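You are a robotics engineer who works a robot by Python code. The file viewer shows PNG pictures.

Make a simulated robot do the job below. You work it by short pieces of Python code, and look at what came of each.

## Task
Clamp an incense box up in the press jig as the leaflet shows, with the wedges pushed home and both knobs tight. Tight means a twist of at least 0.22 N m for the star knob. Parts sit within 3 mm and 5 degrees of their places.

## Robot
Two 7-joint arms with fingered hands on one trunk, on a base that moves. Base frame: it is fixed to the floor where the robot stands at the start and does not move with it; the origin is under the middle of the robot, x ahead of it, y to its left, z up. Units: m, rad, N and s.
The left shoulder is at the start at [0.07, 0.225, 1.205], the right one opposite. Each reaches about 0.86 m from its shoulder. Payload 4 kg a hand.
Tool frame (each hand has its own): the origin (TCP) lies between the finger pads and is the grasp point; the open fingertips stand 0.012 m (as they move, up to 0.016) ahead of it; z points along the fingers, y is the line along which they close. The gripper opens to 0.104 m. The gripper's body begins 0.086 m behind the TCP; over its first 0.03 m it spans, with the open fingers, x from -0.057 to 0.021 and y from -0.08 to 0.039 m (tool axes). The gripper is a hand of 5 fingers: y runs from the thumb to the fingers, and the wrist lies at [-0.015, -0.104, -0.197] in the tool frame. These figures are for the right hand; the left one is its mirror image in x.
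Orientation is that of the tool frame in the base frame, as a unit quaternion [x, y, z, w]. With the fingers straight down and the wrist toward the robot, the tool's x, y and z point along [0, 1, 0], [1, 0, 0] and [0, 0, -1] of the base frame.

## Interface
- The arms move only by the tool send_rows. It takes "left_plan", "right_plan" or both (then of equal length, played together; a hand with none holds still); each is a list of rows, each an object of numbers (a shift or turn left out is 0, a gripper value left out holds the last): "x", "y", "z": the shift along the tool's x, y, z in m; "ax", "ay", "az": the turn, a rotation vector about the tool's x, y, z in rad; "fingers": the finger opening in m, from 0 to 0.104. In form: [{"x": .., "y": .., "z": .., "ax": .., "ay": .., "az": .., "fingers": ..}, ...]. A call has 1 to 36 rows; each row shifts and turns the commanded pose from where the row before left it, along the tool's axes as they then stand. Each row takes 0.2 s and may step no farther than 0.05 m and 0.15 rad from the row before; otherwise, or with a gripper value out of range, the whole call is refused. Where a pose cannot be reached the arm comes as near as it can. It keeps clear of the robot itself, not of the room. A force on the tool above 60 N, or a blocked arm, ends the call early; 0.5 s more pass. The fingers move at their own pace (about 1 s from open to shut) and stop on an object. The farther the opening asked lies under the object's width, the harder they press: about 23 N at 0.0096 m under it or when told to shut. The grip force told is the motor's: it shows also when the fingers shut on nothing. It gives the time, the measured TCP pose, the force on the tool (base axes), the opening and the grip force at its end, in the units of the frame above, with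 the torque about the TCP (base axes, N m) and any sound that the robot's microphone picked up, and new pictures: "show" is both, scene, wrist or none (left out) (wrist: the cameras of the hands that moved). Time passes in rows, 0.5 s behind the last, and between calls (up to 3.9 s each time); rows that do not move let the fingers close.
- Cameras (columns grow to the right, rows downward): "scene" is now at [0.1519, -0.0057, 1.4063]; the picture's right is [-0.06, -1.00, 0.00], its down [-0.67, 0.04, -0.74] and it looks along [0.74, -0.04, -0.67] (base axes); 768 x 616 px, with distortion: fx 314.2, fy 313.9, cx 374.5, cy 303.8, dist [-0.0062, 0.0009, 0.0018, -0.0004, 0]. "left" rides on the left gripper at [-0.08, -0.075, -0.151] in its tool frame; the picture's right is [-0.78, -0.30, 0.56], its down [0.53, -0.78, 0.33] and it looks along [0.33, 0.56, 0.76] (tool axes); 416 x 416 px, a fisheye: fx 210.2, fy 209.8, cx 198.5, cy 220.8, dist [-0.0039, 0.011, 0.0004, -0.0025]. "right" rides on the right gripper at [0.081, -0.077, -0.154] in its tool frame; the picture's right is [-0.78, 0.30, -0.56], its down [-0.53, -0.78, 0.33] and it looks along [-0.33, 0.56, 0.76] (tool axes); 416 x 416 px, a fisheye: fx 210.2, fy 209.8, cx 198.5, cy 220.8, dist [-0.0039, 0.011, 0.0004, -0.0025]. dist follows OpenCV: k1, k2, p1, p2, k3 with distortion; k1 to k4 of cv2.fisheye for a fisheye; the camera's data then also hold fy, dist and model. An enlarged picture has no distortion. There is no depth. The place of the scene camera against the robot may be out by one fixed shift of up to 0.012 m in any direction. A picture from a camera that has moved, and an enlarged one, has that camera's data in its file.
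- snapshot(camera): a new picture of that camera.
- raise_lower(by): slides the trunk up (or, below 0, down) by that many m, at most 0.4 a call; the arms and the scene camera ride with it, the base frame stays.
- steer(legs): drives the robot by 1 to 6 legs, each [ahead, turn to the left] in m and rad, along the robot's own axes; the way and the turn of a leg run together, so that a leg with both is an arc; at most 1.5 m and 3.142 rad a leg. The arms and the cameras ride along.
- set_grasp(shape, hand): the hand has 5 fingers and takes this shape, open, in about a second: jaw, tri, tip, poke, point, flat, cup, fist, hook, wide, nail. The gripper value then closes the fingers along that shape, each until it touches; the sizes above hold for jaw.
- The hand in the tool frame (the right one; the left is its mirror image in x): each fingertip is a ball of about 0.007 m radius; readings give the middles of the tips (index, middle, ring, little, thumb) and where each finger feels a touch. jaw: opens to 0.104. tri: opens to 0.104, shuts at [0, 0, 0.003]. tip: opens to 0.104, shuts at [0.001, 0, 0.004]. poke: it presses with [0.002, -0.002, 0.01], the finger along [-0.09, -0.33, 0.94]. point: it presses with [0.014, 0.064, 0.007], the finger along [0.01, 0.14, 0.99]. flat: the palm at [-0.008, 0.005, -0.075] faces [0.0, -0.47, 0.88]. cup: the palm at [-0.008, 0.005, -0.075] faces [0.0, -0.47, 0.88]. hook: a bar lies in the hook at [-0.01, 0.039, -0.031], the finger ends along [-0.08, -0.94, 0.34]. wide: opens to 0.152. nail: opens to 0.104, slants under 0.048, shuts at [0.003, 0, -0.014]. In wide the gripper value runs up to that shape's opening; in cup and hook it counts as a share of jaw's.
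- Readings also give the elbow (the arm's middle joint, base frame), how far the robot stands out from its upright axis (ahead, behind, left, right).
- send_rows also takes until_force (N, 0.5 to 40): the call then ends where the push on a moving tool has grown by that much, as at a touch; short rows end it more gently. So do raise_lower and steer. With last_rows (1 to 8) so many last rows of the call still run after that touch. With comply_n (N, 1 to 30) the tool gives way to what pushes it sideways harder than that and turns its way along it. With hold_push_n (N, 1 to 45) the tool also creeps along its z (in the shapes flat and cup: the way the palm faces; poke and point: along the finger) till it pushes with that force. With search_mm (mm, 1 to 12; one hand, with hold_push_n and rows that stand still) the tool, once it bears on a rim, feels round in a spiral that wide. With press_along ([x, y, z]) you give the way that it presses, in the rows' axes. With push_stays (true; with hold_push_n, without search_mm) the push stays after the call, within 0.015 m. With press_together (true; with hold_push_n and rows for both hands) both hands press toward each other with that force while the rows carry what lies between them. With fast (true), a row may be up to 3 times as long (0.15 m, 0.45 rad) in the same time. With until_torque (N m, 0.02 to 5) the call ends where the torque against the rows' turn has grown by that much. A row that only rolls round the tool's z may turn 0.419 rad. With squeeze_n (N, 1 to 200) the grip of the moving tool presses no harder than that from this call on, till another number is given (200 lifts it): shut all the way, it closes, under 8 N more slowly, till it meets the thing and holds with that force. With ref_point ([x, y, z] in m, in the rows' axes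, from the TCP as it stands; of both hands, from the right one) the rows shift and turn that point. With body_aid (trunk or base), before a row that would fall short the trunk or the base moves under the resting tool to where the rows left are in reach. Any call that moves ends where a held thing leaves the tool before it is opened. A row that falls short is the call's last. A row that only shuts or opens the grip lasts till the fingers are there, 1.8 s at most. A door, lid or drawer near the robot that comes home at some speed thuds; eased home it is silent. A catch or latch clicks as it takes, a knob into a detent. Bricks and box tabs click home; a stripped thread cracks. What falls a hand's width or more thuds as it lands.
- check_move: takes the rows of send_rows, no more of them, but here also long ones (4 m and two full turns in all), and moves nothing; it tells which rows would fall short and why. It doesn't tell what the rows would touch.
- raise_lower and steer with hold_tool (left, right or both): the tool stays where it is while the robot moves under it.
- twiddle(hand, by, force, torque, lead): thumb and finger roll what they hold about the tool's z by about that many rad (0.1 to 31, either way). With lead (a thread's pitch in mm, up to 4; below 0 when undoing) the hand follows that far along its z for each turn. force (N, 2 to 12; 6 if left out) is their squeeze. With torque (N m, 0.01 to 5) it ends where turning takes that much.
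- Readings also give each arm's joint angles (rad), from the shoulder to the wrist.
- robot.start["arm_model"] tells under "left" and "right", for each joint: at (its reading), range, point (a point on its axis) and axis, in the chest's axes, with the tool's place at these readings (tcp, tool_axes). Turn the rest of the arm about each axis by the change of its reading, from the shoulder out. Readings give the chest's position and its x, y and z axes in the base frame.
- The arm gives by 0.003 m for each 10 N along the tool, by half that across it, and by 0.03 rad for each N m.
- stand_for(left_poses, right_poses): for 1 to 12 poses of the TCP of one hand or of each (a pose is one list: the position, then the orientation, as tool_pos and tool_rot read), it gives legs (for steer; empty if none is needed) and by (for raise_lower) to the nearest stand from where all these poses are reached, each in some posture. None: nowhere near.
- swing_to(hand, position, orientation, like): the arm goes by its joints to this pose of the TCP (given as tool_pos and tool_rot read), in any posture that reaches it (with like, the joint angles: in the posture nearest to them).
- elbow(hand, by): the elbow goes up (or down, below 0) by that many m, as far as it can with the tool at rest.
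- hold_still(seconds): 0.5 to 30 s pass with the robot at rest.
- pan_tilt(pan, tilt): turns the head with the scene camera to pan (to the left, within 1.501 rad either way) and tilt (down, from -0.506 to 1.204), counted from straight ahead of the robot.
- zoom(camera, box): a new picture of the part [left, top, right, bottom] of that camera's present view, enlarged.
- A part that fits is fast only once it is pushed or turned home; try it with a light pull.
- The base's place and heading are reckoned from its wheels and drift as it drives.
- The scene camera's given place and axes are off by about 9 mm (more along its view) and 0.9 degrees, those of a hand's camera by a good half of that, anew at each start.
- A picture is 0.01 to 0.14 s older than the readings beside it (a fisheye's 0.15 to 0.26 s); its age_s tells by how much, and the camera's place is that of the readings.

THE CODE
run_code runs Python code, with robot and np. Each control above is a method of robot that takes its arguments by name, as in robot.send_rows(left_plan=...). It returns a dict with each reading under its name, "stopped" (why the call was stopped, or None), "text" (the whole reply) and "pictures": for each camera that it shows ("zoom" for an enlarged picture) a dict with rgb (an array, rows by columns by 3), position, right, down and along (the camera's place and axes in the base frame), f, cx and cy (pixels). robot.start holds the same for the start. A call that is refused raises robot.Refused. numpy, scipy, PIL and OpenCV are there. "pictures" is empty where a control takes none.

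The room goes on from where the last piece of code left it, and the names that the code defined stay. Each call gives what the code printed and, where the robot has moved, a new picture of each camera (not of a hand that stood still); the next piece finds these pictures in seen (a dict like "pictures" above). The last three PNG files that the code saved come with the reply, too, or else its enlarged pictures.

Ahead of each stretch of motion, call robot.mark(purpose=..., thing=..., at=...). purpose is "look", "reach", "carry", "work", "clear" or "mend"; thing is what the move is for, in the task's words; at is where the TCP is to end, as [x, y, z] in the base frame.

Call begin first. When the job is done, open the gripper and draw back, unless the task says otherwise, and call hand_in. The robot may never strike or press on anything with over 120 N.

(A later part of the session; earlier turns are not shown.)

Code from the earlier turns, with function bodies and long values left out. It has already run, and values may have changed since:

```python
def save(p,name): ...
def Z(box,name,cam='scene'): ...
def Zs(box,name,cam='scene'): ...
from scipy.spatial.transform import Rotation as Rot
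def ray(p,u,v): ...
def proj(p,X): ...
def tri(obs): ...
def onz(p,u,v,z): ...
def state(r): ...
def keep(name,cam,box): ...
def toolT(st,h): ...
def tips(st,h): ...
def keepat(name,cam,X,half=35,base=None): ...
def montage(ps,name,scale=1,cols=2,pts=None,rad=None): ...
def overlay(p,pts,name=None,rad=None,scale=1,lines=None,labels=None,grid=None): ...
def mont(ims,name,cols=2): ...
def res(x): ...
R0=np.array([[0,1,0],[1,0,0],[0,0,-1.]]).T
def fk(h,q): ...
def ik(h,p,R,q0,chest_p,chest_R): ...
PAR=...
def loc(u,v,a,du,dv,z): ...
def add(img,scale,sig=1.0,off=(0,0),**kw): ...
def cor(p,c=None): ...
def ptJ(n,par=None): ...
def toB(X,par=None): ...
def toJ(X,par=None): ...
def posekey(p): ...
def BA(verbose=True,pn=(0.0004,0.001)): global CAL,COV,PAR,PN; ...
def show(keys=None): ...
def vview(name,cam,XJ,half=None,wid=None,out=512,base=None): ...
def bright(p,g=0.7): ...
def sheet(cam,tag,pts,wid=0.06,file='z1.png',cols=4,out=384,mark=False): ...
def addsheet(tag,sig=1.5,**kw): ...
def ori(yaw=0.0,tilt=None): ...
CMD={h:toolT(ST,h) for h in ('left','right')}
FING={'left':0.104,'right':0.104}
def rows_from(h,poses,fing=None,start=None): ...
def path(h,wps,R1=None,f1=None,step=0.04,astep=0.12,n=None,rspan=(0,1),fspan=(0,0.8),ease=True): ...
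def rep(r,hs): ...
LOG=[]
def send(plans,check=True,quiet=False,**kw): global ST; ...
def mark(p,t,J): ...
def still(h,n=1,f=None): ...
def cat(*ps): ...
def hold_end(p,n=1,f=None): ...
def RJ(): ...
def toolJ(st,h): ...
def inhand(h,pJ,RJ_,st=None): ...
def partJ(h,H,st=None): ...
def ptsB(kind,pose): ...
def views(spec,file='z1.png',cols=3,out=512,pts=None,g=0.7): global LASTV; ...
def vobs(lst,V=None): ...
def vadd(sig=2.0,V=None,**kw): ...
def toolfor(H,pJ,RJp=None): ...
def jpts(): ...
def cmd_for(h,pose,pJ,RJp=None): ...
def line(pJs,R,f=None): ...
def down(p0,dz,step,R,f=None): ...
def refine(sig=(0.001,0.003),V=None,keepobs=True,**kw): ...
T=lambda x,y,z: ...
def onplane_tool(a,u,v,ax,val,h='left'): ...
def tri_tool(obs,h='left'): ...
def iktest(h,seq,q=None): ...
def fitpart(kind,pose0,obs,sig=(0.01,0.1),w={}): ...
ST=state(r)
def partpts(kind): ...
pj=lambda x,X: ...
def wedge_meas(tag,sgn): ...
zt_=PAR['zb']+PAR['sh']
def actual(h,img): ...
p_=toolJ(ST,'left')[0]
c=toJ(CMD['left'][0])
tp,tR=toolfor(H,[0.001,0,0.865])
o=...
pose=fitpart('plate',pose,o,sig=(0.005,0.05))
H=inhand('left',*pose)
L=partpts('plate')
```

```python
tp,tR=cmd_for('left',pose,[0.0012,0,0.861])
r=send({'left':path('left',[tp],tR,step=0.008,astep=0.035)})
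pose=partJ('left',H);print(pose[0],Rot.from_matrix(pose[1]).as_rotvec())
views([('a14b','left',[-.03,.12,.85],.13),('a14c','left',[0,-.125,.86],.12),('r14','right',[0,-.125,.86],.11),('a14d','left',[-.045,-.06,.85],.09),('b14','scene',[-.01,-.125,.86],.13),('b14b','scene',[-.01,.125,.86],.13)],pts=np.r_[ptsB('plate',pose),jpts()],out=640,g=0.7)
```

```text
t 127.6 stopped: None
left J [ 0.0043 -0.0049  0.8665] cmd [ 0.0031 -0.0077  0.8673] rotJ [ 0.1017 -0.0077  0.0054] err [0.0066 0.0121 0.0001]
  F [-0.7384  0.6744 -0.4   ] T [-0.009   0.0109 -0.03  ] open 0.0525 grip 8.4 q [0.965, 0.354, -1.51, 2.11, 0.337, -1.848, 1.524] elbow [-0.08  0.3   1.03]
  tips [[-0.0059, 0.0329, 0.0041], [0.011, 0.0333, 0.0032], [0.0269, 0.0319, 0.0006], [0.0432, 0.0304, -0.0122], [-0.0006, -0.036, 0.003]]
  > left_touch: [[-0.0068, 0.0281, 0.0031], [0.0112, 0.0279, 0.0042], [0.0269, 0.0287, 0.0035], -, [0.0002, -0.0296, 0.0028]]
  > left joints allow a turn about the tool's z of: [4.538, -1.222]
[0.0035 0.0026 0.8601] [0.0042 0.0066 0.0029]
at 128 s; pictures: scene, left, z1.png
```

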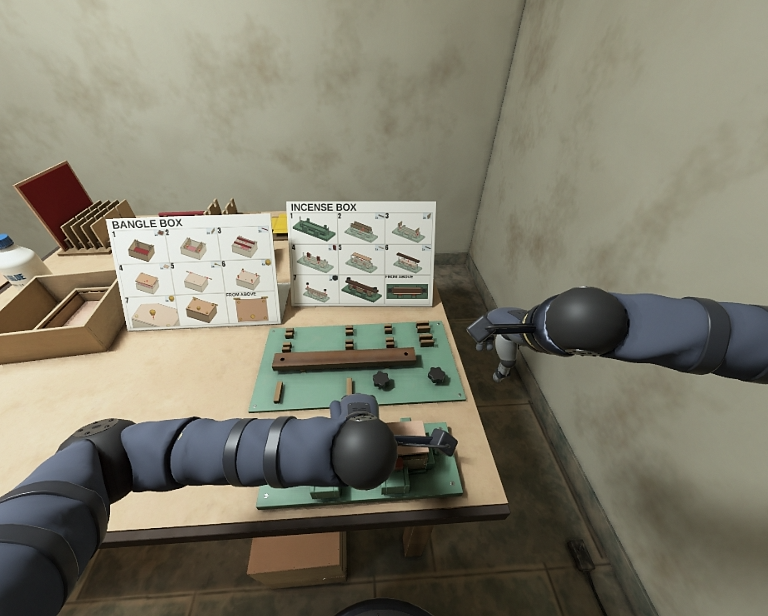

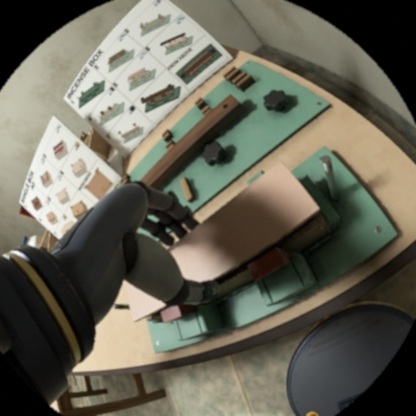

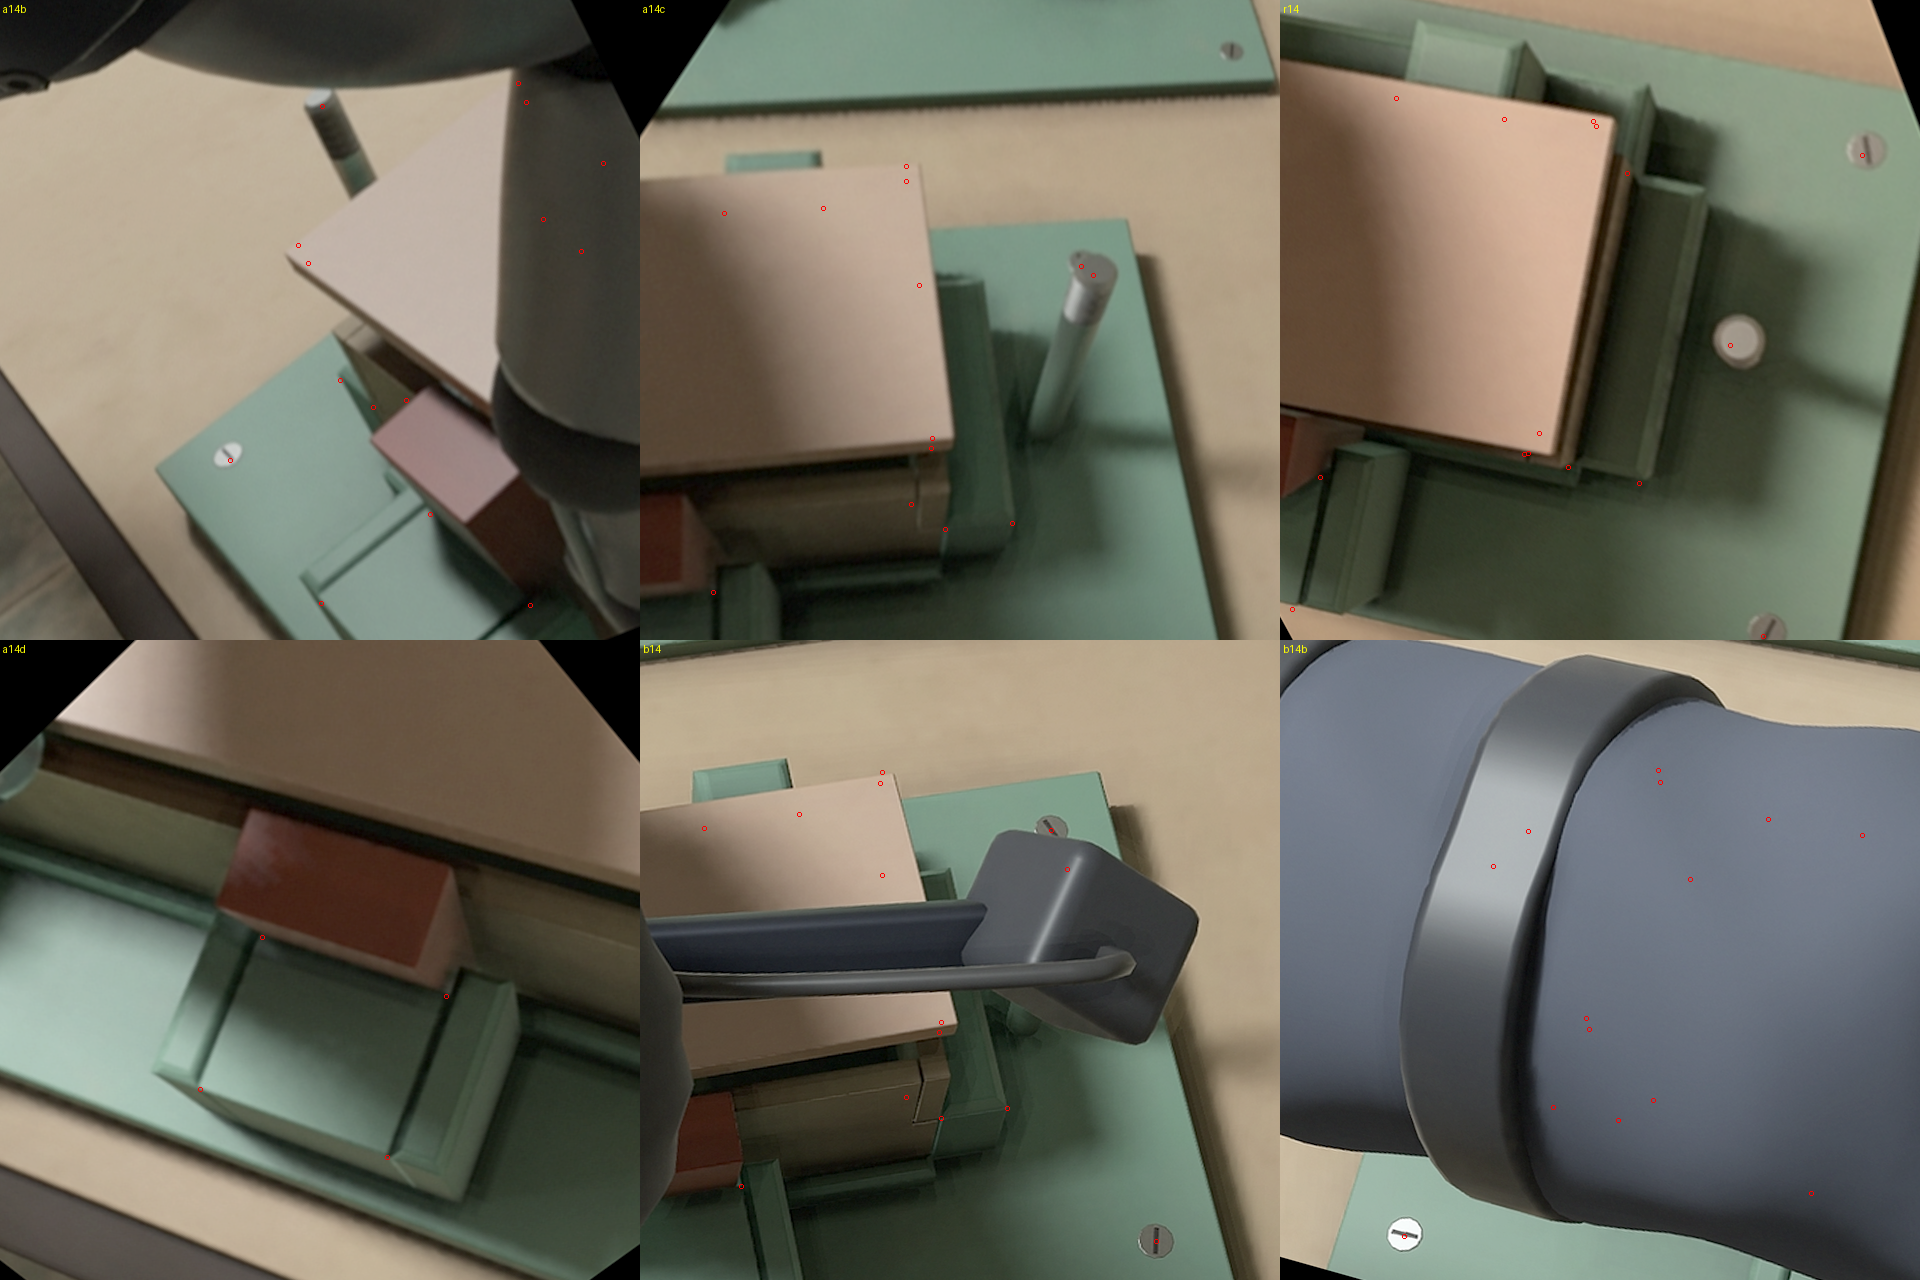

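```python
refine(scFL=(228,455),bFL=(155,469),rodL=(318,99),wFoL=(320,596),rodR=(1094,273),bBR=(1127,219),wFiR=(196,1088),wFoR=(389,1156),scBR_=(1867,151),rodR_=(1739,340),scFR=(1767,632),scFR_=(1156,1241),scBR__=(1052,830),wRoR=(742,1186),scFL_=(1405,1234))
o=vobs([('FL',285,254),('bL',295,272),('BR',919,164),('FR',954,438),('bR',953,449),('BR',1615,119),('FR',1552,455),('BR',893,774),('FR',957,1024),('bR',955,1034)])
pose=fitpart('plate',pose,o,sig=(0.005,0.05));H=inhand('left',*pose);print(H)
print({k:(pose[0]+pose[1]@L[k]).round(4) for k in L});e=Rot.from_matrix(pose[1]).as_rotvec()
if np.linalg.norm(pose[0][:2])<0.005 and np.abs(e).max()<0.04:
    ps=[]
    for z,u in ((0.8595,.0018),(0.8575,.0018),(0.855,.0016),(0.8525,.0012),(0.85,.0009),(0.8475,.0007),(0.845,.0005),(0.843,.0005),(0.8415,.0005)):
        tp,tR=cmd_for('left',pose,[u,-0.0002,z]);ps.append((toB(tp),tR))
    r=send({'left':(ps,[None]*len(ps))},until_force=4)
    pose=partJ('left',H);print(pose[0]);pose=(np.array([0.0003,0,zt_]),np.eye(3))
    views([('a15b','left',[-.03,.12,.845],.11),('a15c','left',[0,-.125,.85],.11),('r15','right',[0,-.125,.85],.11),('b15','scene',[-.02,-.11,.85],.1)],pts=np.r_[ptsB('plate',pose),jpts()],out=768,g=0.7,cols=2)
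```

```text
cam right [-0.0007  0.0007  0.     -0.0002  0.0011  0.0003] res [ 0.4  0.1 -1.2  0.1  0.5 -0.1]
cam left [ 0.0005  0.0002 -0.0015 -0.0007  0.0021  0.0005] res [ 0.4  0.4 -0.2 -1.5  1.   0.9 -1.2  1.1  0.8 -0.9 -1.   0.2  1.2 -0.  -1.4 -0. ]
cam scene [-0.      0.      0.0002 -0.0005  0.0004  0.0013] res [ 0.2 -0.   0.   0.1 -0.2 -0.3 -0.1  0.2]
part [ 0.0015 -0.0004  0.8601] rot [ 0.0176 -0.0087  0.0203] shift [-0.002  -0.003  -0.      0.0134 -0.0153  0.0173] sd [0.0002 0.0001 0.0003 0.0043 0.0129 0.0016]
 res [-0.1  0.1 -0.   0.   0.7  0.5 -0.4  0.4 -0.8 -0.3 -0.2  0.5 -0.2 -0.6  0.6 -0.6  0.4 -0.3  0.1 -0.4]
(array([ 0.0039, -0.0029,  0.0068]), array([[ 0.0152,  0.9964,  0.0839],
       [ 0.9999, -0.0152, -0.0006],
       [ 0.0007,  0.0839, -0.9965]]))
{'FL': array([-0.0299,  0.1191,  0.8668]), 'BL': array([0.0278, 0.1202, 0.8673]), 'bL': array([-0.0299,  0.1191,  0.8619]), 'cL': array([0.0279, 0.1203, 0.8624]), 'FR': array([-0.025 , -0.1212,  0.8626]), 'BR': array([ 0.0327, -0.12  ,  0.8631]), 'bR': array([-0.025 , -0.1211,  0.8577]), 'cR': array([ 0.0328, -0.1199,  0.8582])}
t 129.9 stopped: None
left J [ 0.0035 -0.0064  0.8495] cmd [ 0.0021 -0.0074  0.8489] rotJ [ 0.0788 -0.0095 -0.0145] err [0.0016 0.0026 0.0002]
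  F [0.5362 0.3499 2.5   ] T [-0.0128 -0.0289  0.05  ] open 0.0521 grip 7.8 q [0.935, 0.38, -1.529, 2.098, 0.298, -1.777, 1.52] elbow [-0.09  0.3   1.02]
  tips [[-0.0054, 0.0313, 0.0039], [0.0106, 0.0328, 0.0029], [0.0269, 0.0319, 0.0006], [0.0432, 0.0304, -0.0122], [-0.0006, -0.036, 0.003]]
  > left_touch: [[-0.006, 0.028, 0.0036], [0.0103, 0.0267, 0.003], [0.0271, 0.0275, 0.0027], -, [-0.0005, -0.0313, 0.003]]
  > left joints allow a turn about the tool's z of: [4.538, -0.349]
[ 0.0007 -0.002   0.843 ]
at 130 s; pictures: scene, left, z1.png
```

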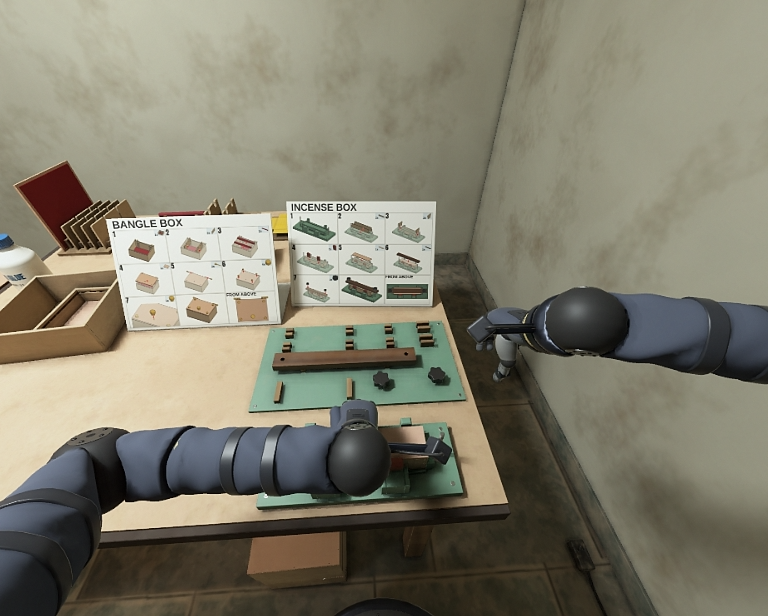

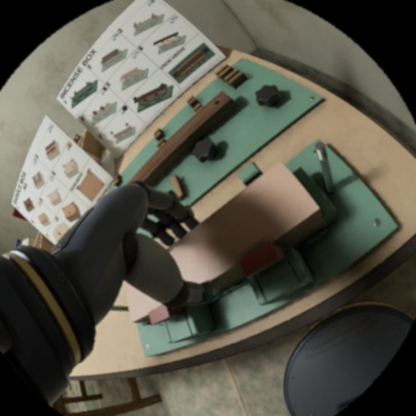

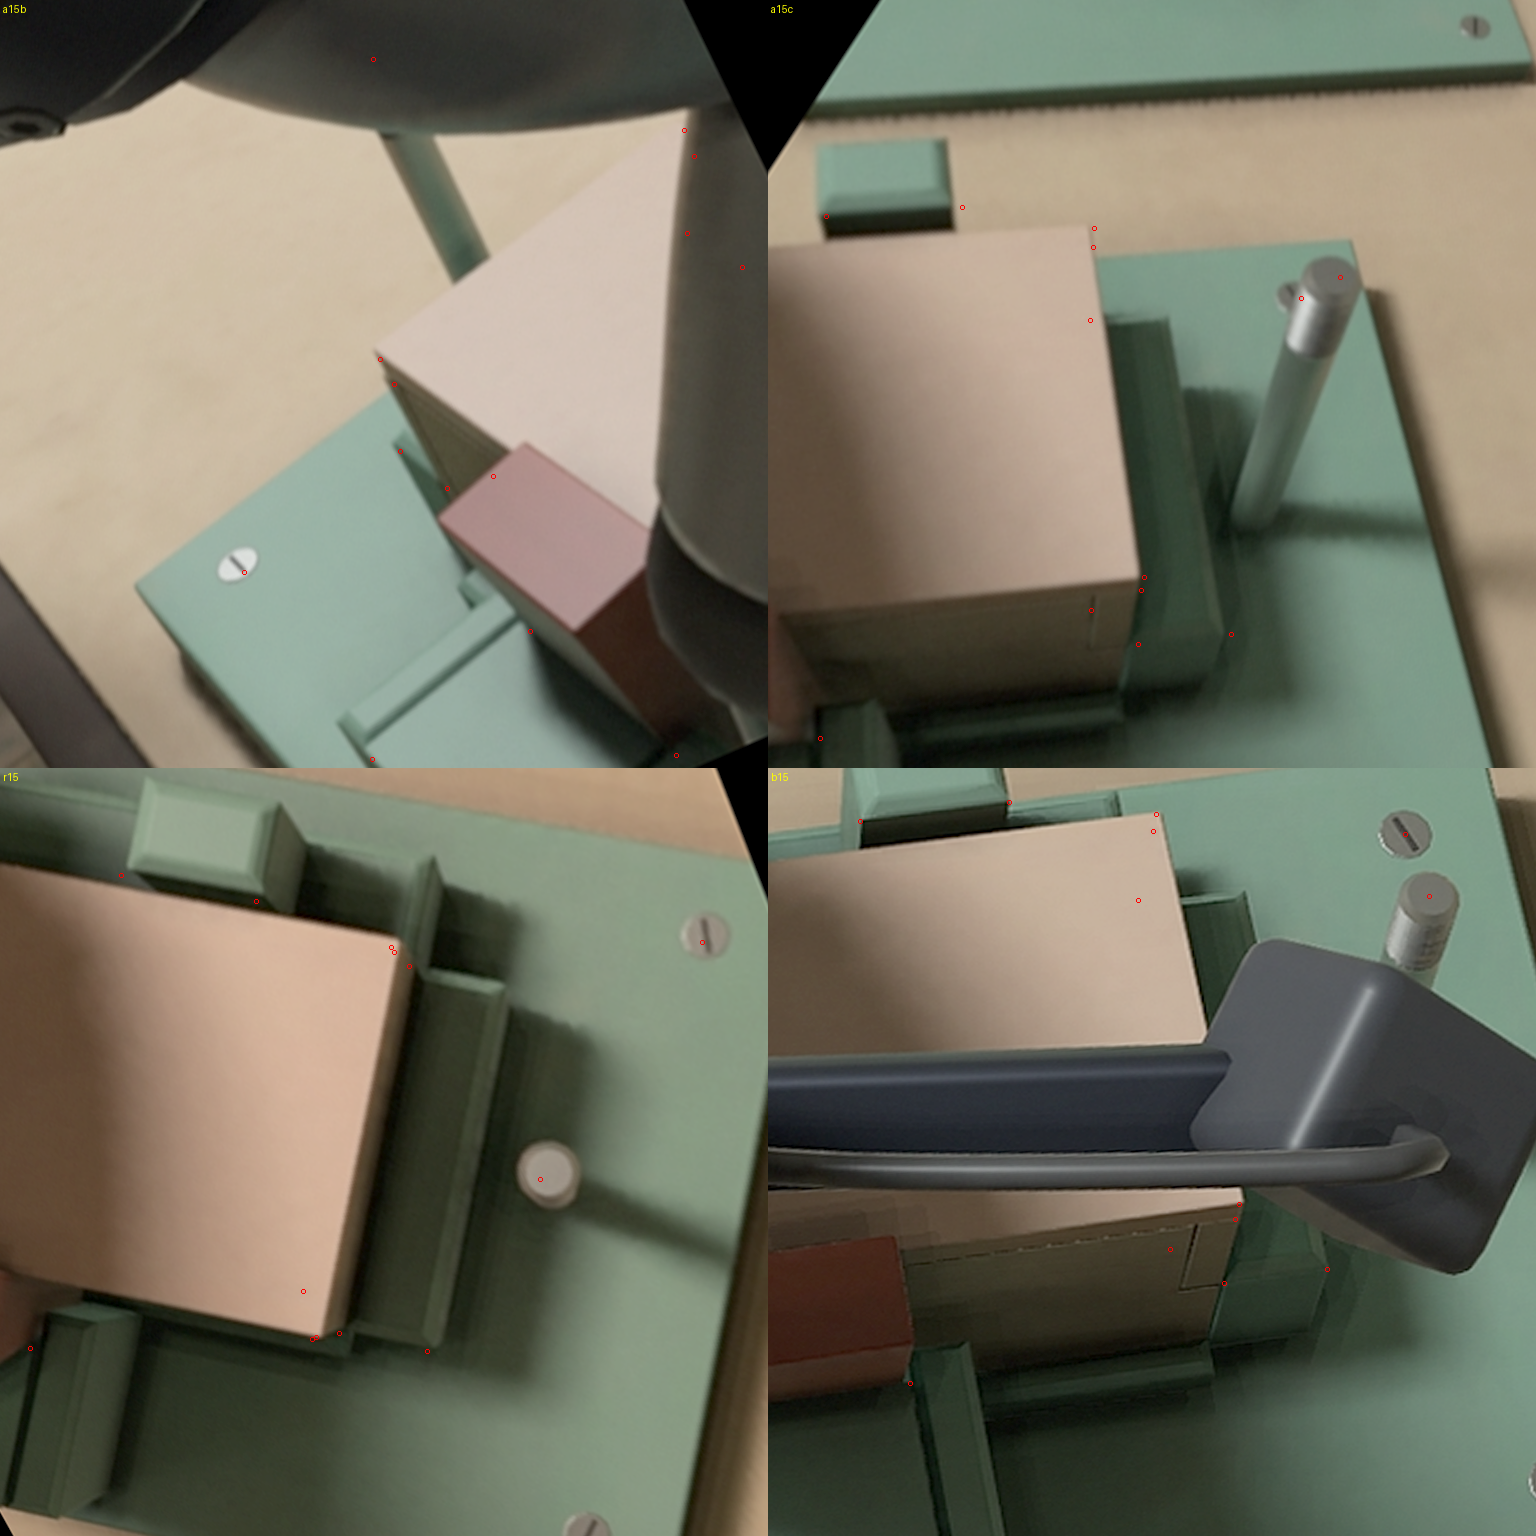

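```python
print(LOG[-1][3])
print({k:v for k,v in ST.items()})
print(PAR)
print(partpts('bar'));print(partpts('plate'))
print('CMD',{h:(toJ(CMD[h][0]),Rot.from_matrix(RJ().T@CMD[h][1]@R0.T).as_rotvec()) for h in CMD})
from PIL import Image
ims=[]
for c in ['scene','left','right']:
    p=robot.snapshot(camera=c)['pictures'][c]
    Image.fromarray(p['rgb']).save(f's_{c}.png')
```

```text
.677, 0.735, 0.03, -0.026]
left_contact_force: [0.5, 0.4, 2.5]
left_wrist_torque: [-0.01, -0.03, 0.05]
left_opening: 0.0521
left_gripper_force: 7.8
left_shape: jaw
left_fingertips: [[-0.0054, 0.0313, 0.0039], [0.0106, 0.0328, 0.0029], [0.0269, 0.0319, 0.0006], [0.0432, 0.0304, -0.0122], [-0.0006, -0.036, 0.003]]
left_touch: [[-0.006, 0.028, 0.0036], [0.0103, 0.0267, 0.003], [0.0271, 0.0275, 0.0027], -, [-0.0005, -0.0313, 0.003]]
left_joint angles: [0.935, 0.38, -1.529, 2.098, 0.298, -1.777, 1.52]
left_elbow: [0.6321, 0.3707, 1.0214]
right_tool_pos: [0.8487, -0.1497, 0.9797]
right_tool_rot: [0.671, 0.741, 0.002, 0.0]
right_contact_force: [-0.2, 0.0, -0.4]
right_wrist_torque: [-0.03, 0.0, -0.01]
right_opening: 0.0473
right_gripper_force: 0.2
right_shape: tri
right_fingertips: [[0.0089, 0.0307, 0.0035], [-0.0086, 0.0325, 0.0039], [-0.0254, -0.0067, -0.0564], [-0.0358, -0.0085, -0.0619], [-0.0006, -0.0329, 0.0036]]
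right_joint angles: [1.618, 1.063, -1.738, 2.244, -2.262, 1.243, -1.819]
right_elbow: [0.6362, -0.4652, 1.2107]
left joints allow a turn about the tool's z of: [4.538, -0.349]
trunk travel left (down, up): [-0.703, 0.237]
robot x, y, heading: [0.3401, 0.0144, 0.093]
stands out: [0.554, 0.27, 0.387, 0.57]
chest position: [0.3423, 0.0137, 1.208]
chest axes: [[0.9955, 0.0943, -0.0001], [-0.0943, 0.9955, 0.0001], [0.0001, 0.0, 1.0]]
head pan, tilt: [-0.058, 0.737]
{'stopped': None, 'time': 129.9, 'left_tool_pos': [0.7556, 0.0709, 0.8495], 'left_tool_rot': [0.677, 0.735, 0.03, -0.026], 'left_contact_force': [0.5, 0.4, 2.5], 'left_wrist_torque': [-0.01, -0.03, 0.05], 'left_opening': 0.0521, 'left_gripper_force': 7.8, 'left_shape': 'jaw', 'left_fingertips': [[-0.0054, 0.0313, 0.0039], [0.0106, 0.0328, 0.0029], [0.0269, 0.0319, 0.0006], [0.0432, 0.0304, -0.0122], [-0.0006, -0.036, 0.003]], 'left_touch': [[-0.006, 0.028, 0.0036], [0.0103, 0.0267, 0.003], [0.0271, 0.0275, 0.0027], None, [-0.0005, -0.0313, 0.003]], 'left_joint angles': [0.935, 0.38, -1.529, 2.098, 0.298, -1.777, 1.52], 'left_elbow': [0.6321, 0.3707, 1.0214], 'right_tool_pos': [0.8487, -0.1497, 0.9797], 'right_tool_rot': [0.671, 0.741, 0.002, 0.0], 'right_contact_force': [-0.2, 0.0, -0.4], 'right_wrist_torque': [-0.03, 0.0, -0.01], 'right_opening': 0.0473, 'right_gripper_force': 0.2, 'right_shape': 'tri', 'right_fingertips': [[0.0089, 0.0307, 0.0035], [-0.0086, 0.0325, 0.0039], [-0.0254, -0.0067, -0.0564], [-0.0358, -0.0085, -0.0619], [-0.0006, -0.0329, 0.0036]], 'right_joint angles': [1.618, 1.063, -1.738, 2.244, -2.262, 1.243, -1.819], 'right_elbow': [0.6362, -0.4652, 1.2107], "left joints allow a turn about the tool's z of": [4.538, -0.349], 'trunk travel left (down, up)': [-0.703, 0.237], 'robot x, y, heading':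 [0.3401, 0.0144, 0.093], 'stands out': [0.554, 0.27, 0.387, 0.57], 'chest position': [0.3423, 0.0137, 1.208], 'chest axes': [[0.9955, 0.0943, -0.0001], [-0.0943, 0.9955, 0.0001], [0.0001, 0.0, 1.0]], 'head pan, tilt': [-0.058, 0.737]}
{'x0': np.float64(0.7515001301658557), 'y0': np.float64(0.07696137304099734), 'th': np.float64(0.09659353469570293), 'zb': np.float64(0.7980682895225835), 'zt': np.float64(0.7881717225649261), 'bu0': np.float64(-0.07170758210695284), 'bu1': np.float64(0.059342707010630984), 'bv': np.float64(0.17972850649066094), 'su0': np.float64(-0.05612687675733196), 'su1': np.float64(0.046027277029270335), 'sv': np.float64(0.16545493689518803), 'cu': np.float64(0.02345612812350385), 'cv': np.float64(0.11432917762728353), 'zc': np.float64(0.8234371930566069), 'ru': np.float64(1.7621293684389524e-07), 'rv': np.float64(0.14819903006631407), 'zr': np.float64(0.8734951806078975), 'eu': np.float64(0.028891834636006048), 'ev0': np.float64(0.120973889522761), 'ev1': np.float64(0.13523462743412984), 'ze': np.float64(0.8216084715901721), 'fu0': np.float64(0.030138534601493905), 'fv': np.float64(0.12026230278765404), 'zf': np.float64(0.8209650586121268), 'rlu': np.float64(-0.03461521741158781), 'rlv': np.float64(0.12033822237432269), 'wu0': np.float64(-0.06605847222671087), 'wu1': np.float64(-0.04019286697872133), 'wv0': np.float64(0.044726118410476454), 'wv1': np.float64(0.07549396783636912), 'zw': np.float64(0.8317883004991025), 'pu': np.float64(0.03153821280649798), 'pv0': np.float64(0.08012217946566233), 'pv1': np.float64(0.10025169472382942), 'zp': np.float64(0.8530269737964389), 'zp0': np.float64(0.8248550372320749), 'tu0': np.float64(0.11546549189320084), 'tu1': np.float64(0.3646513037803118), 'tv0': np.float64(-0.23991003501790337), 'tv1': np.float64(0.23980668373989045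), 'tsu0': np.float64(0.12735980788473253), 'tsu1': np.float64(0.35384808550533287), 'tsv0': np.float64(-0.2284203530834517), 'tsv1': np.float64(0.22852954718677604), 'plu': np.float64(0.15523833804801765), 'plv': np.float64(0.10012161155413696), 'pla': np.float64(0.00028182835834767914), 'plw': np.float64(0.028873048831565534), 'pll': np.float64(0.12016279692258978), 'plz': np.float64(0.8054879837412704), 'plt': np.float64(0.004888251206742803), 'bau': np.float64(0.22848461018766655), 'bav': np.float64(0.030150890060656278), 'baa': np.float64(-0.0006838237477288078), 'baw': np.float64(0.019679574394869854), 'bal': np.float64(0.17006828821518774), 'baz': np.float64(0.8178756271050335), 'bat': np.float64(0.01761829562322345), 'bah': np.float64(0.14834474594899835), 's1u': np.float64(0.2859403129129317), 's1v': np.float64(0.10018809415881157), 's1a': np.float64(9.445146880354828e-05), 's1l': np.float64(-0.010542269753942405), 's2u': np.float64(0.33619979261697497), 's2v': np.float64(0.10019948993644164), 's2a': np.float64(0.00016527761404675005), 's2l': np.float64(-0.007368602551518446), 'st': np.float64(0.0027285498040565195), 'sl': np.float64(0.11441615501532051), 'sl2': np.float64(0.12008790117158168), 'sh': np.float64(0.0455885165079999), 'sh2': np.float64(0.02246524940465146), 'e1u': np.float64(0.28579025780261313), 'e1v': np.float64(-0.08529023971335425), 'e1a': np.float64(-0.0008137992813074554), 'e1l': np.float64(-0.007045765900105072), 'e2u': np.float64(0.33604835925882814), 'e2v': np.float64(-0.08536207135500126), 'e2a': np.float64(0.0015410596680731621), 'e2l': np.float64(-0.005519266372974629), 'el': np.float64(0.028931746251676875), 'el2': np.float64(0.02320427619753068), 'eh2': np.float64(0.02318642279796899), 'w1u': np.float64(0.28541102558387493), 'w1v': np.float64(-0.1801845478781858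), 'w2u': np.float64(0.33546928856927055), 'w2v': np.float64(-0.18023474611448925), 'wt': np.float64(0.00716984059275837), 'wl': np.float64(0.014773308808140935), 'w1z': np.float64(0.8380736429618062), 'w2z': np.float64(0.8378785587599524), 'w1a': np.float64(-0.00021240083075943657), 'w2a': np.float64(0.004984645349931641), 'k1u': np.float64(0.1672401752651328), 'k1v': np.float64(-0.05277895828180657), 'k2u': np.float64(0.1723903043694872), 'k2v': np.float64(-0.18259931292071283), 'kz': np.float64(0.8109012223045013), 'dx0': np.float64(0.0047084595764076516), 'dy0': np.float64(0.0038787571463975664), 'dt0': np.float64(-0.0047852157796461235), 'rsu': np.float64(0.026666311531031616), 'rsv': np.float64(-0.11454934233759848)}
{'FL': array([-0.0197,  0.1701,  0.0176]), 'BL': array([0.0197, 0.1701, 0.0176]), 'bL': array([-0.0197,  0.1701,  0.    ]), 'cL': array([0.0197, 0.1701, 0.    ]), 'hL': array([0.    , 0.1483, 0.0176]), 'FR': array([-0.0197, -0.1701,  0.0176]), 'BR': array([ 0.0197, -0.1701,  0.0176]), 'bR': array([-0.0197, -0.1701,  0.    ]), 'cR': array([ 0.0197, -0.1701,  0.    ]), 'hR': array([ 0.    , -0.1483,  0.0176])}
{'FL': array([-0.0289,  0.1202,  0.0049]), 'BL': array([0.0289, 0.1202, 0.0049]), 'bL': array([-0.0289,  0.1202,  0.    ]), 'cL': array([0.0289, 0.1202, 0.    ]), 'FR': array([-0.0289, -0.1202,  0.0049]), 'BR': array([ 0.0289, -0.1202,  0.0049]), 'bR': array([-0.0289, -0.1202,  0.    ]), 'cR': array([ 0.0289, -0.1202,  0.    ])}
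CMD {'left': (array([ 0.0021, -0.0074,  0.8489]), array([ 0.0773, -0.0121, -0.0146])), 'right': (array([ 0.077, -0.235,  0.98 ]), array([ 0., -0., -0.]))}
at 130 s; pictures: s_scene.png, s_left.png, s_right.png
```

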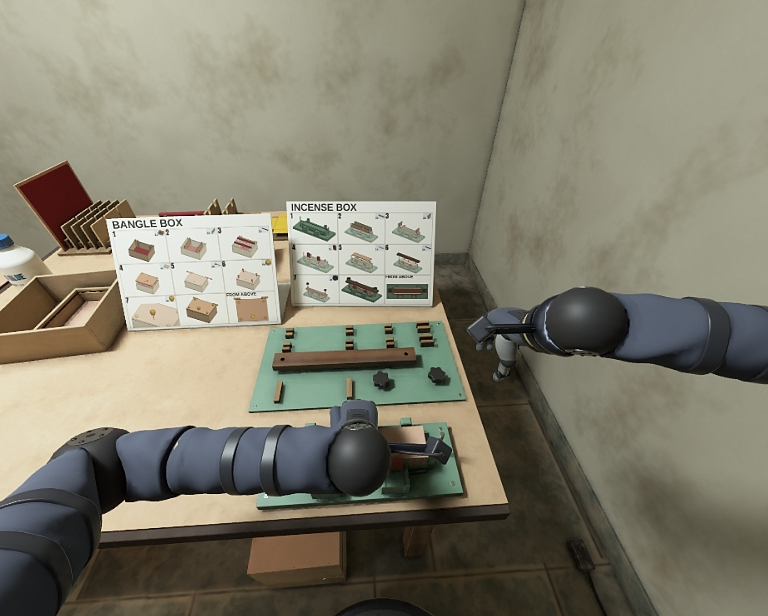

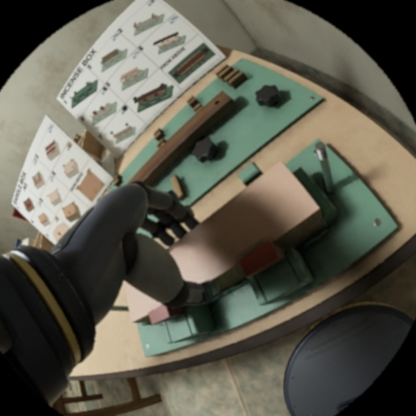

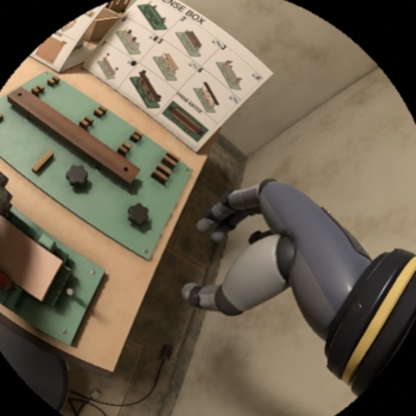

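```python
z=robot.zoom(camera='scene',box=[285,198,440,310])['pictures']['zoom']
Image.fromarray(z['rgb']).save('z1.png')
z=robot.zoom(camera='scene',box=[288,272,388,308])['pictures']['zoom']
Image.fromarray(z['rgb']).save('z2.png')
z=robot.zoom(camera='scene',box=[338,244,436,308])['pictures']['zoom']
Image.fromarray(z['rgb']).save('z3.png')
```

```text
at 130 s; pictures: z1.png, z2.png, z3.png
```

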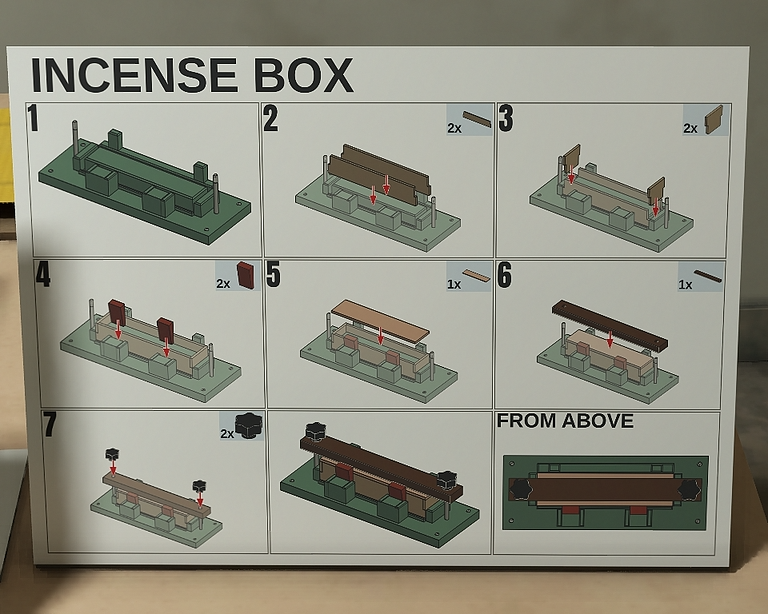

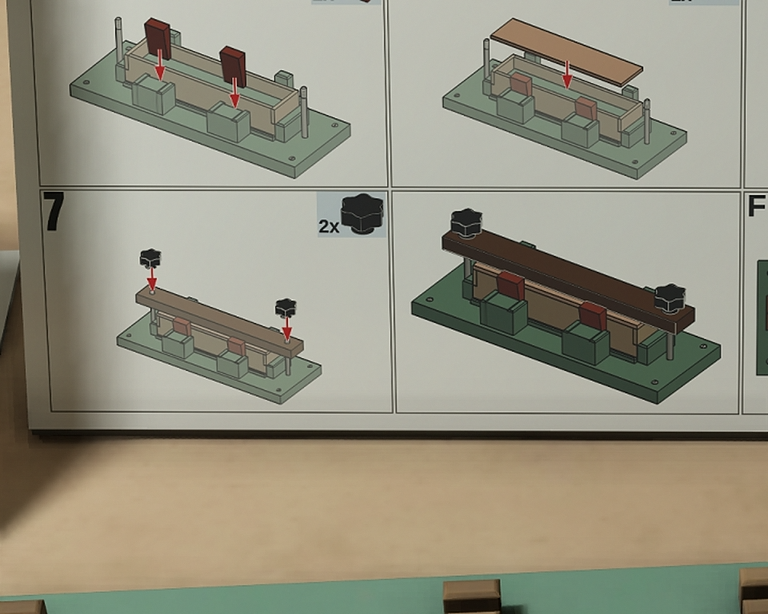

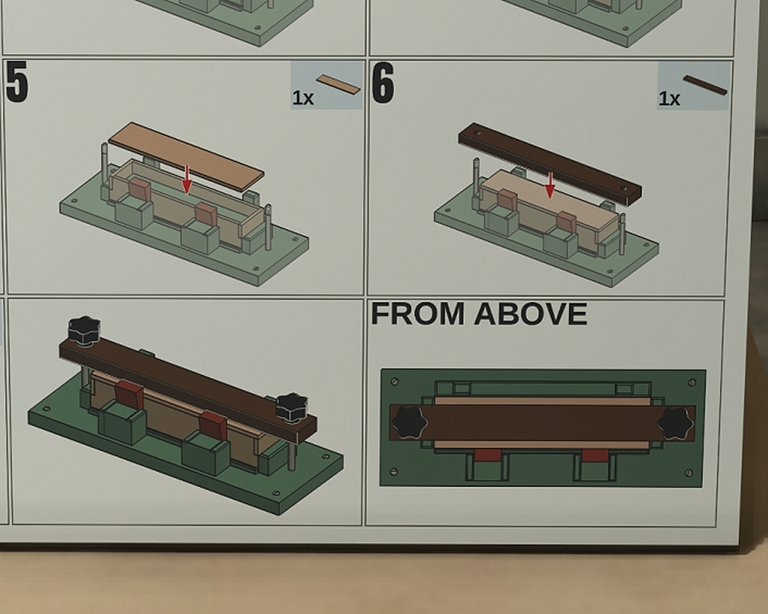

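```python
p0=toJ(CMD['left'][0]);R=CMD['left'][1]
mark('clear','bottom plate',p0+[0,0,0.04])
pl=cat(still('left',1,0.072),line([p0+[0,0,0.006],p0+[0,0,0.02],p0+[0.002,0,0.04]],R))
r=send({'left':pl})
mark('reach','bar',(PAR['bau'],PAR['bav'],0.8135))
r=robot.set_grasp(shape='tri',hand='left');ST=state(r);FING['left']=0.104
print(r['left_fingertips'],r['left_opening'])
pp=(np.array([0,0,zt_]),np.eye(3))
views([('pr_l','left',(0,-0.09,0.8485),0.13),('pr_r','right',(0,-0.09,0.8485),0.13),('pr_s','scene',(0,-0.1,0.8485),0.13),('pr_l2','left',(0,0.09,0.8485),0.13),('pr_r2','right',(0,0.06,0.8485),0.2),('pr_s2','scene',(0,0.1,0.8485),0.13)],'z1.png',pts=ptsB('plate',pp))
```

```text
t 131.9 stopped: None
left J [ 0.0041 -0.0076  0.8897] cmd [ 0.0041 -0.0074  0.8889] rotJ [ 0.079  -0.0067 -0.0173] err [ 0.0018  0.0055 -0.0025]
  F [-0.032   0.7064 -0.2   ] T [-0.0128 -0.0289  0.    ] open 0.0703 grip 0.1 q [0.998, 0.37, -1.47, 2.155, 0.389, -1.857, 1.504] elbow [-0.08  0.3   1.04]
  tips [[-0.0062, 0.0428, 0.0039], [0.0112, 0.0416, 0.003], [0.0269, 0.0441, -0.0003], [0.0434, 0.0433, -0.0127], [0.0002, -0.0452, 0.0029]]
  > left joints allow a turn about the tool's z of: [4.538, -1.222]
[[-0.0094, 0.0573, 0.0034], [0.0095, 0.059, 0.0042], [0.025, -0.0072, -0.0503], [0.0373, -0.0093, -0.0559], [0.0005, -0.059, 0.0014]] 0.0963
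at 133 s; pictures: scene, left, z1.png
```

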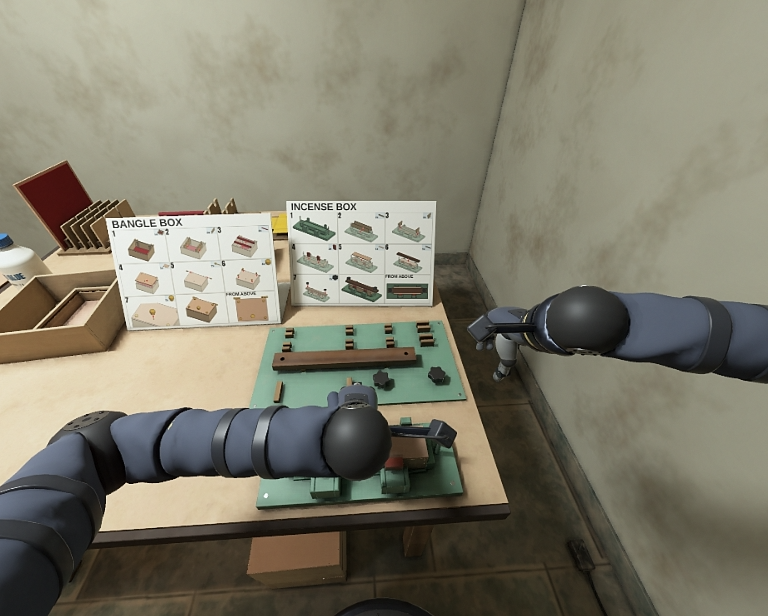

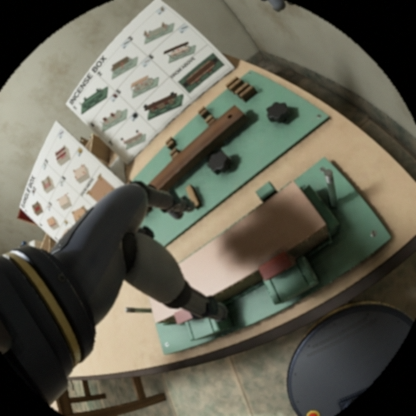

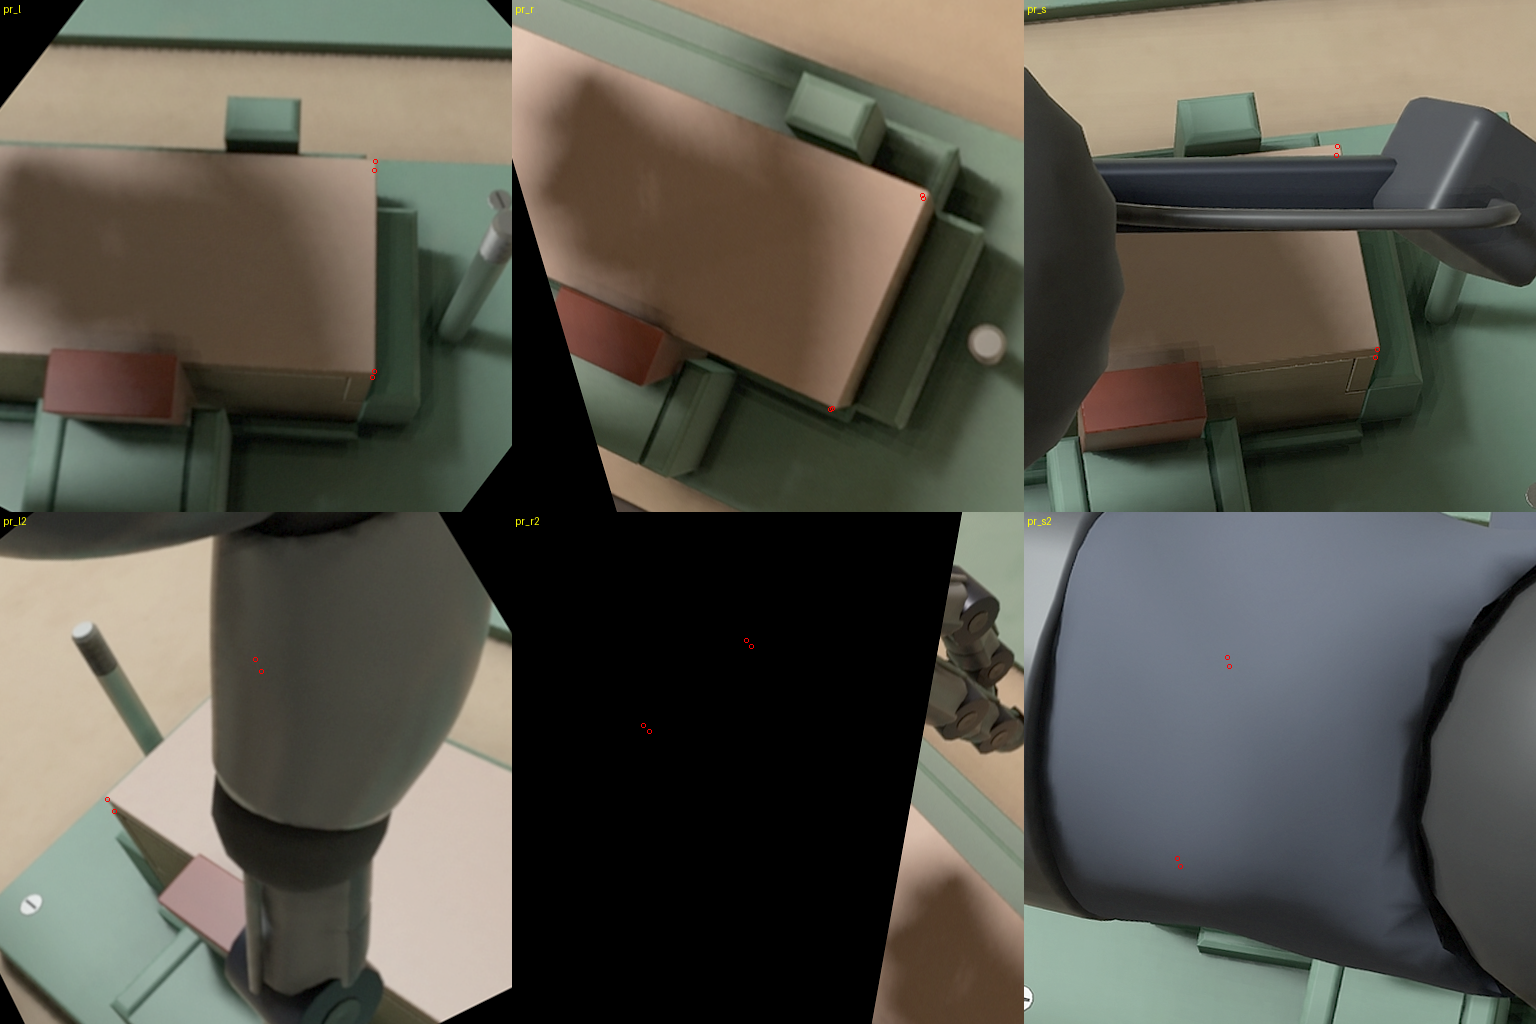

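```python
G=np.array([PAR['bau'],PAR['bav'],0.8135])
mark('reach','bar',G)
pl=path('left',[(0.12,0.014,0.892),G+[-0.012,-0.001,0.06],G+[0,0,0.025],G],R1=ori(0),f1=0.058,step=0.035,rspan=(0,0.6),fspan=(0,0.6))
r=send({'left':pl})
pb=(np.array([PAR['bau'],PAR['bav'],PAR['baz']-PAR['bat']]),np.eye(3))
views([('bg_l','left',G,0.13),('bg_l2','left',G+[0,-0.14,0],0.13),('bg_s','scene',G,0.42),('bg_r','right',G+[0,-0.08,0],0.25),('pl_s','scene',(0,0,0.8485),0.4),('pl_l','left',(0,0,0.8485),0.4)],'z1.png',pts=np.r_[ptsB('bar',pb),ptsB('plate',pp)])
```

```text
t 136.1 stopped: None
left J [0.2294 0.0333 0.8114] cmd [0.2285 0.0302 0.8135] rotJ [ 0.0049  0.0125 -0.0032] err [ 0.0049  0.0125 -0.0032]
  F [-0.0193 -0.1991 -0.4   ] T [-0.0189  0.0119  0.    ] open 0.0579 grip 0.1 q [1.04, 0.328, -1.354, 1.314, 0.515, -1.143, 1.103] elbow [-0.07  0.29  1.05]
  tips [[-0.0091, 0.0359, 0.0041], [0.0094, 0.036, 0.0044], [0.0243, -0.0077, -0.0553], [0.0363, -0.0071, -0.0619], [-0.0004, -0.0363, 0.0025]]
  > left joints allow a turn about the tool's z of: [1.745, -1.396]
Traceback (most recent call last):
  File "code100", line 6, in <module>
    views([('bg_l','left',G,0.13),('bg_l2','left',G+[0,-0.14,0],0.13),('bg_s','scene',G,0.42),('bg_r','right',G+[0,-0.08,0],0.25),('pl_s','scene',(0,0,0.8485),0.4),('pl_l','left',(0,0,0.8485),0.4)],'z1.png',pts=np.r_[ptsB('bar',pb),ptsB('plate',pp)])
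    ~~~~~^^^^^^^^^^^^^^^^^^^^^^^^^^^^^^^^^^^^^^^^^^^^^^^^^^^^^^^^^^^^^^^^^^^^^^^^^^^^^^^^^^^^^^^^^^^^^^^^^^^^^^^^^^^^^^^^^^^^^^^^^^^^^^^^^^^^^^^^^^^^^^^^^^^^^^^^^^^^^^^^^^^^^^^^^^^^^^^^^^^^^^^^^^^^^^^^^^^^^^^^^^^^^^^^^^^^^^^^^^^^^^^^^^^^^^^^^^^^^^^^^
  File "code26", line 39, in views
    p=vview(name,cam,np.array(X,float),wid=wid,out=out,base=bases[cam]);im=overlay(cor(bright(p,g)),pts);ImageDraw.Draw(im).text((3,3),name,fill=(255,255,0));ims.append(im)
  File "code17", line 10, in vview
    z=dict(robot.zoom(camera=cam,box=[int(round(uc-half)),int(round(vc-hh)),int(round(uc+half)),int(round(vc+hh))])['pictures']['zoom'])
           ~~~~~~~~~~^^^^^^^^^^^^^^^^^^^^^^^^^^^^^^^^^^^^^^^^^^^^^^^^^^^^^^^^^^^^^^^^^^^^^^^^^^^^^^^^^^^^^^^^^^^^^^
Refused: -49 is not a number from 0 to 416
at 136 s; pictures: scene, left, 564_zoom.png, 566_zoom.png, 567_zoom.png
```

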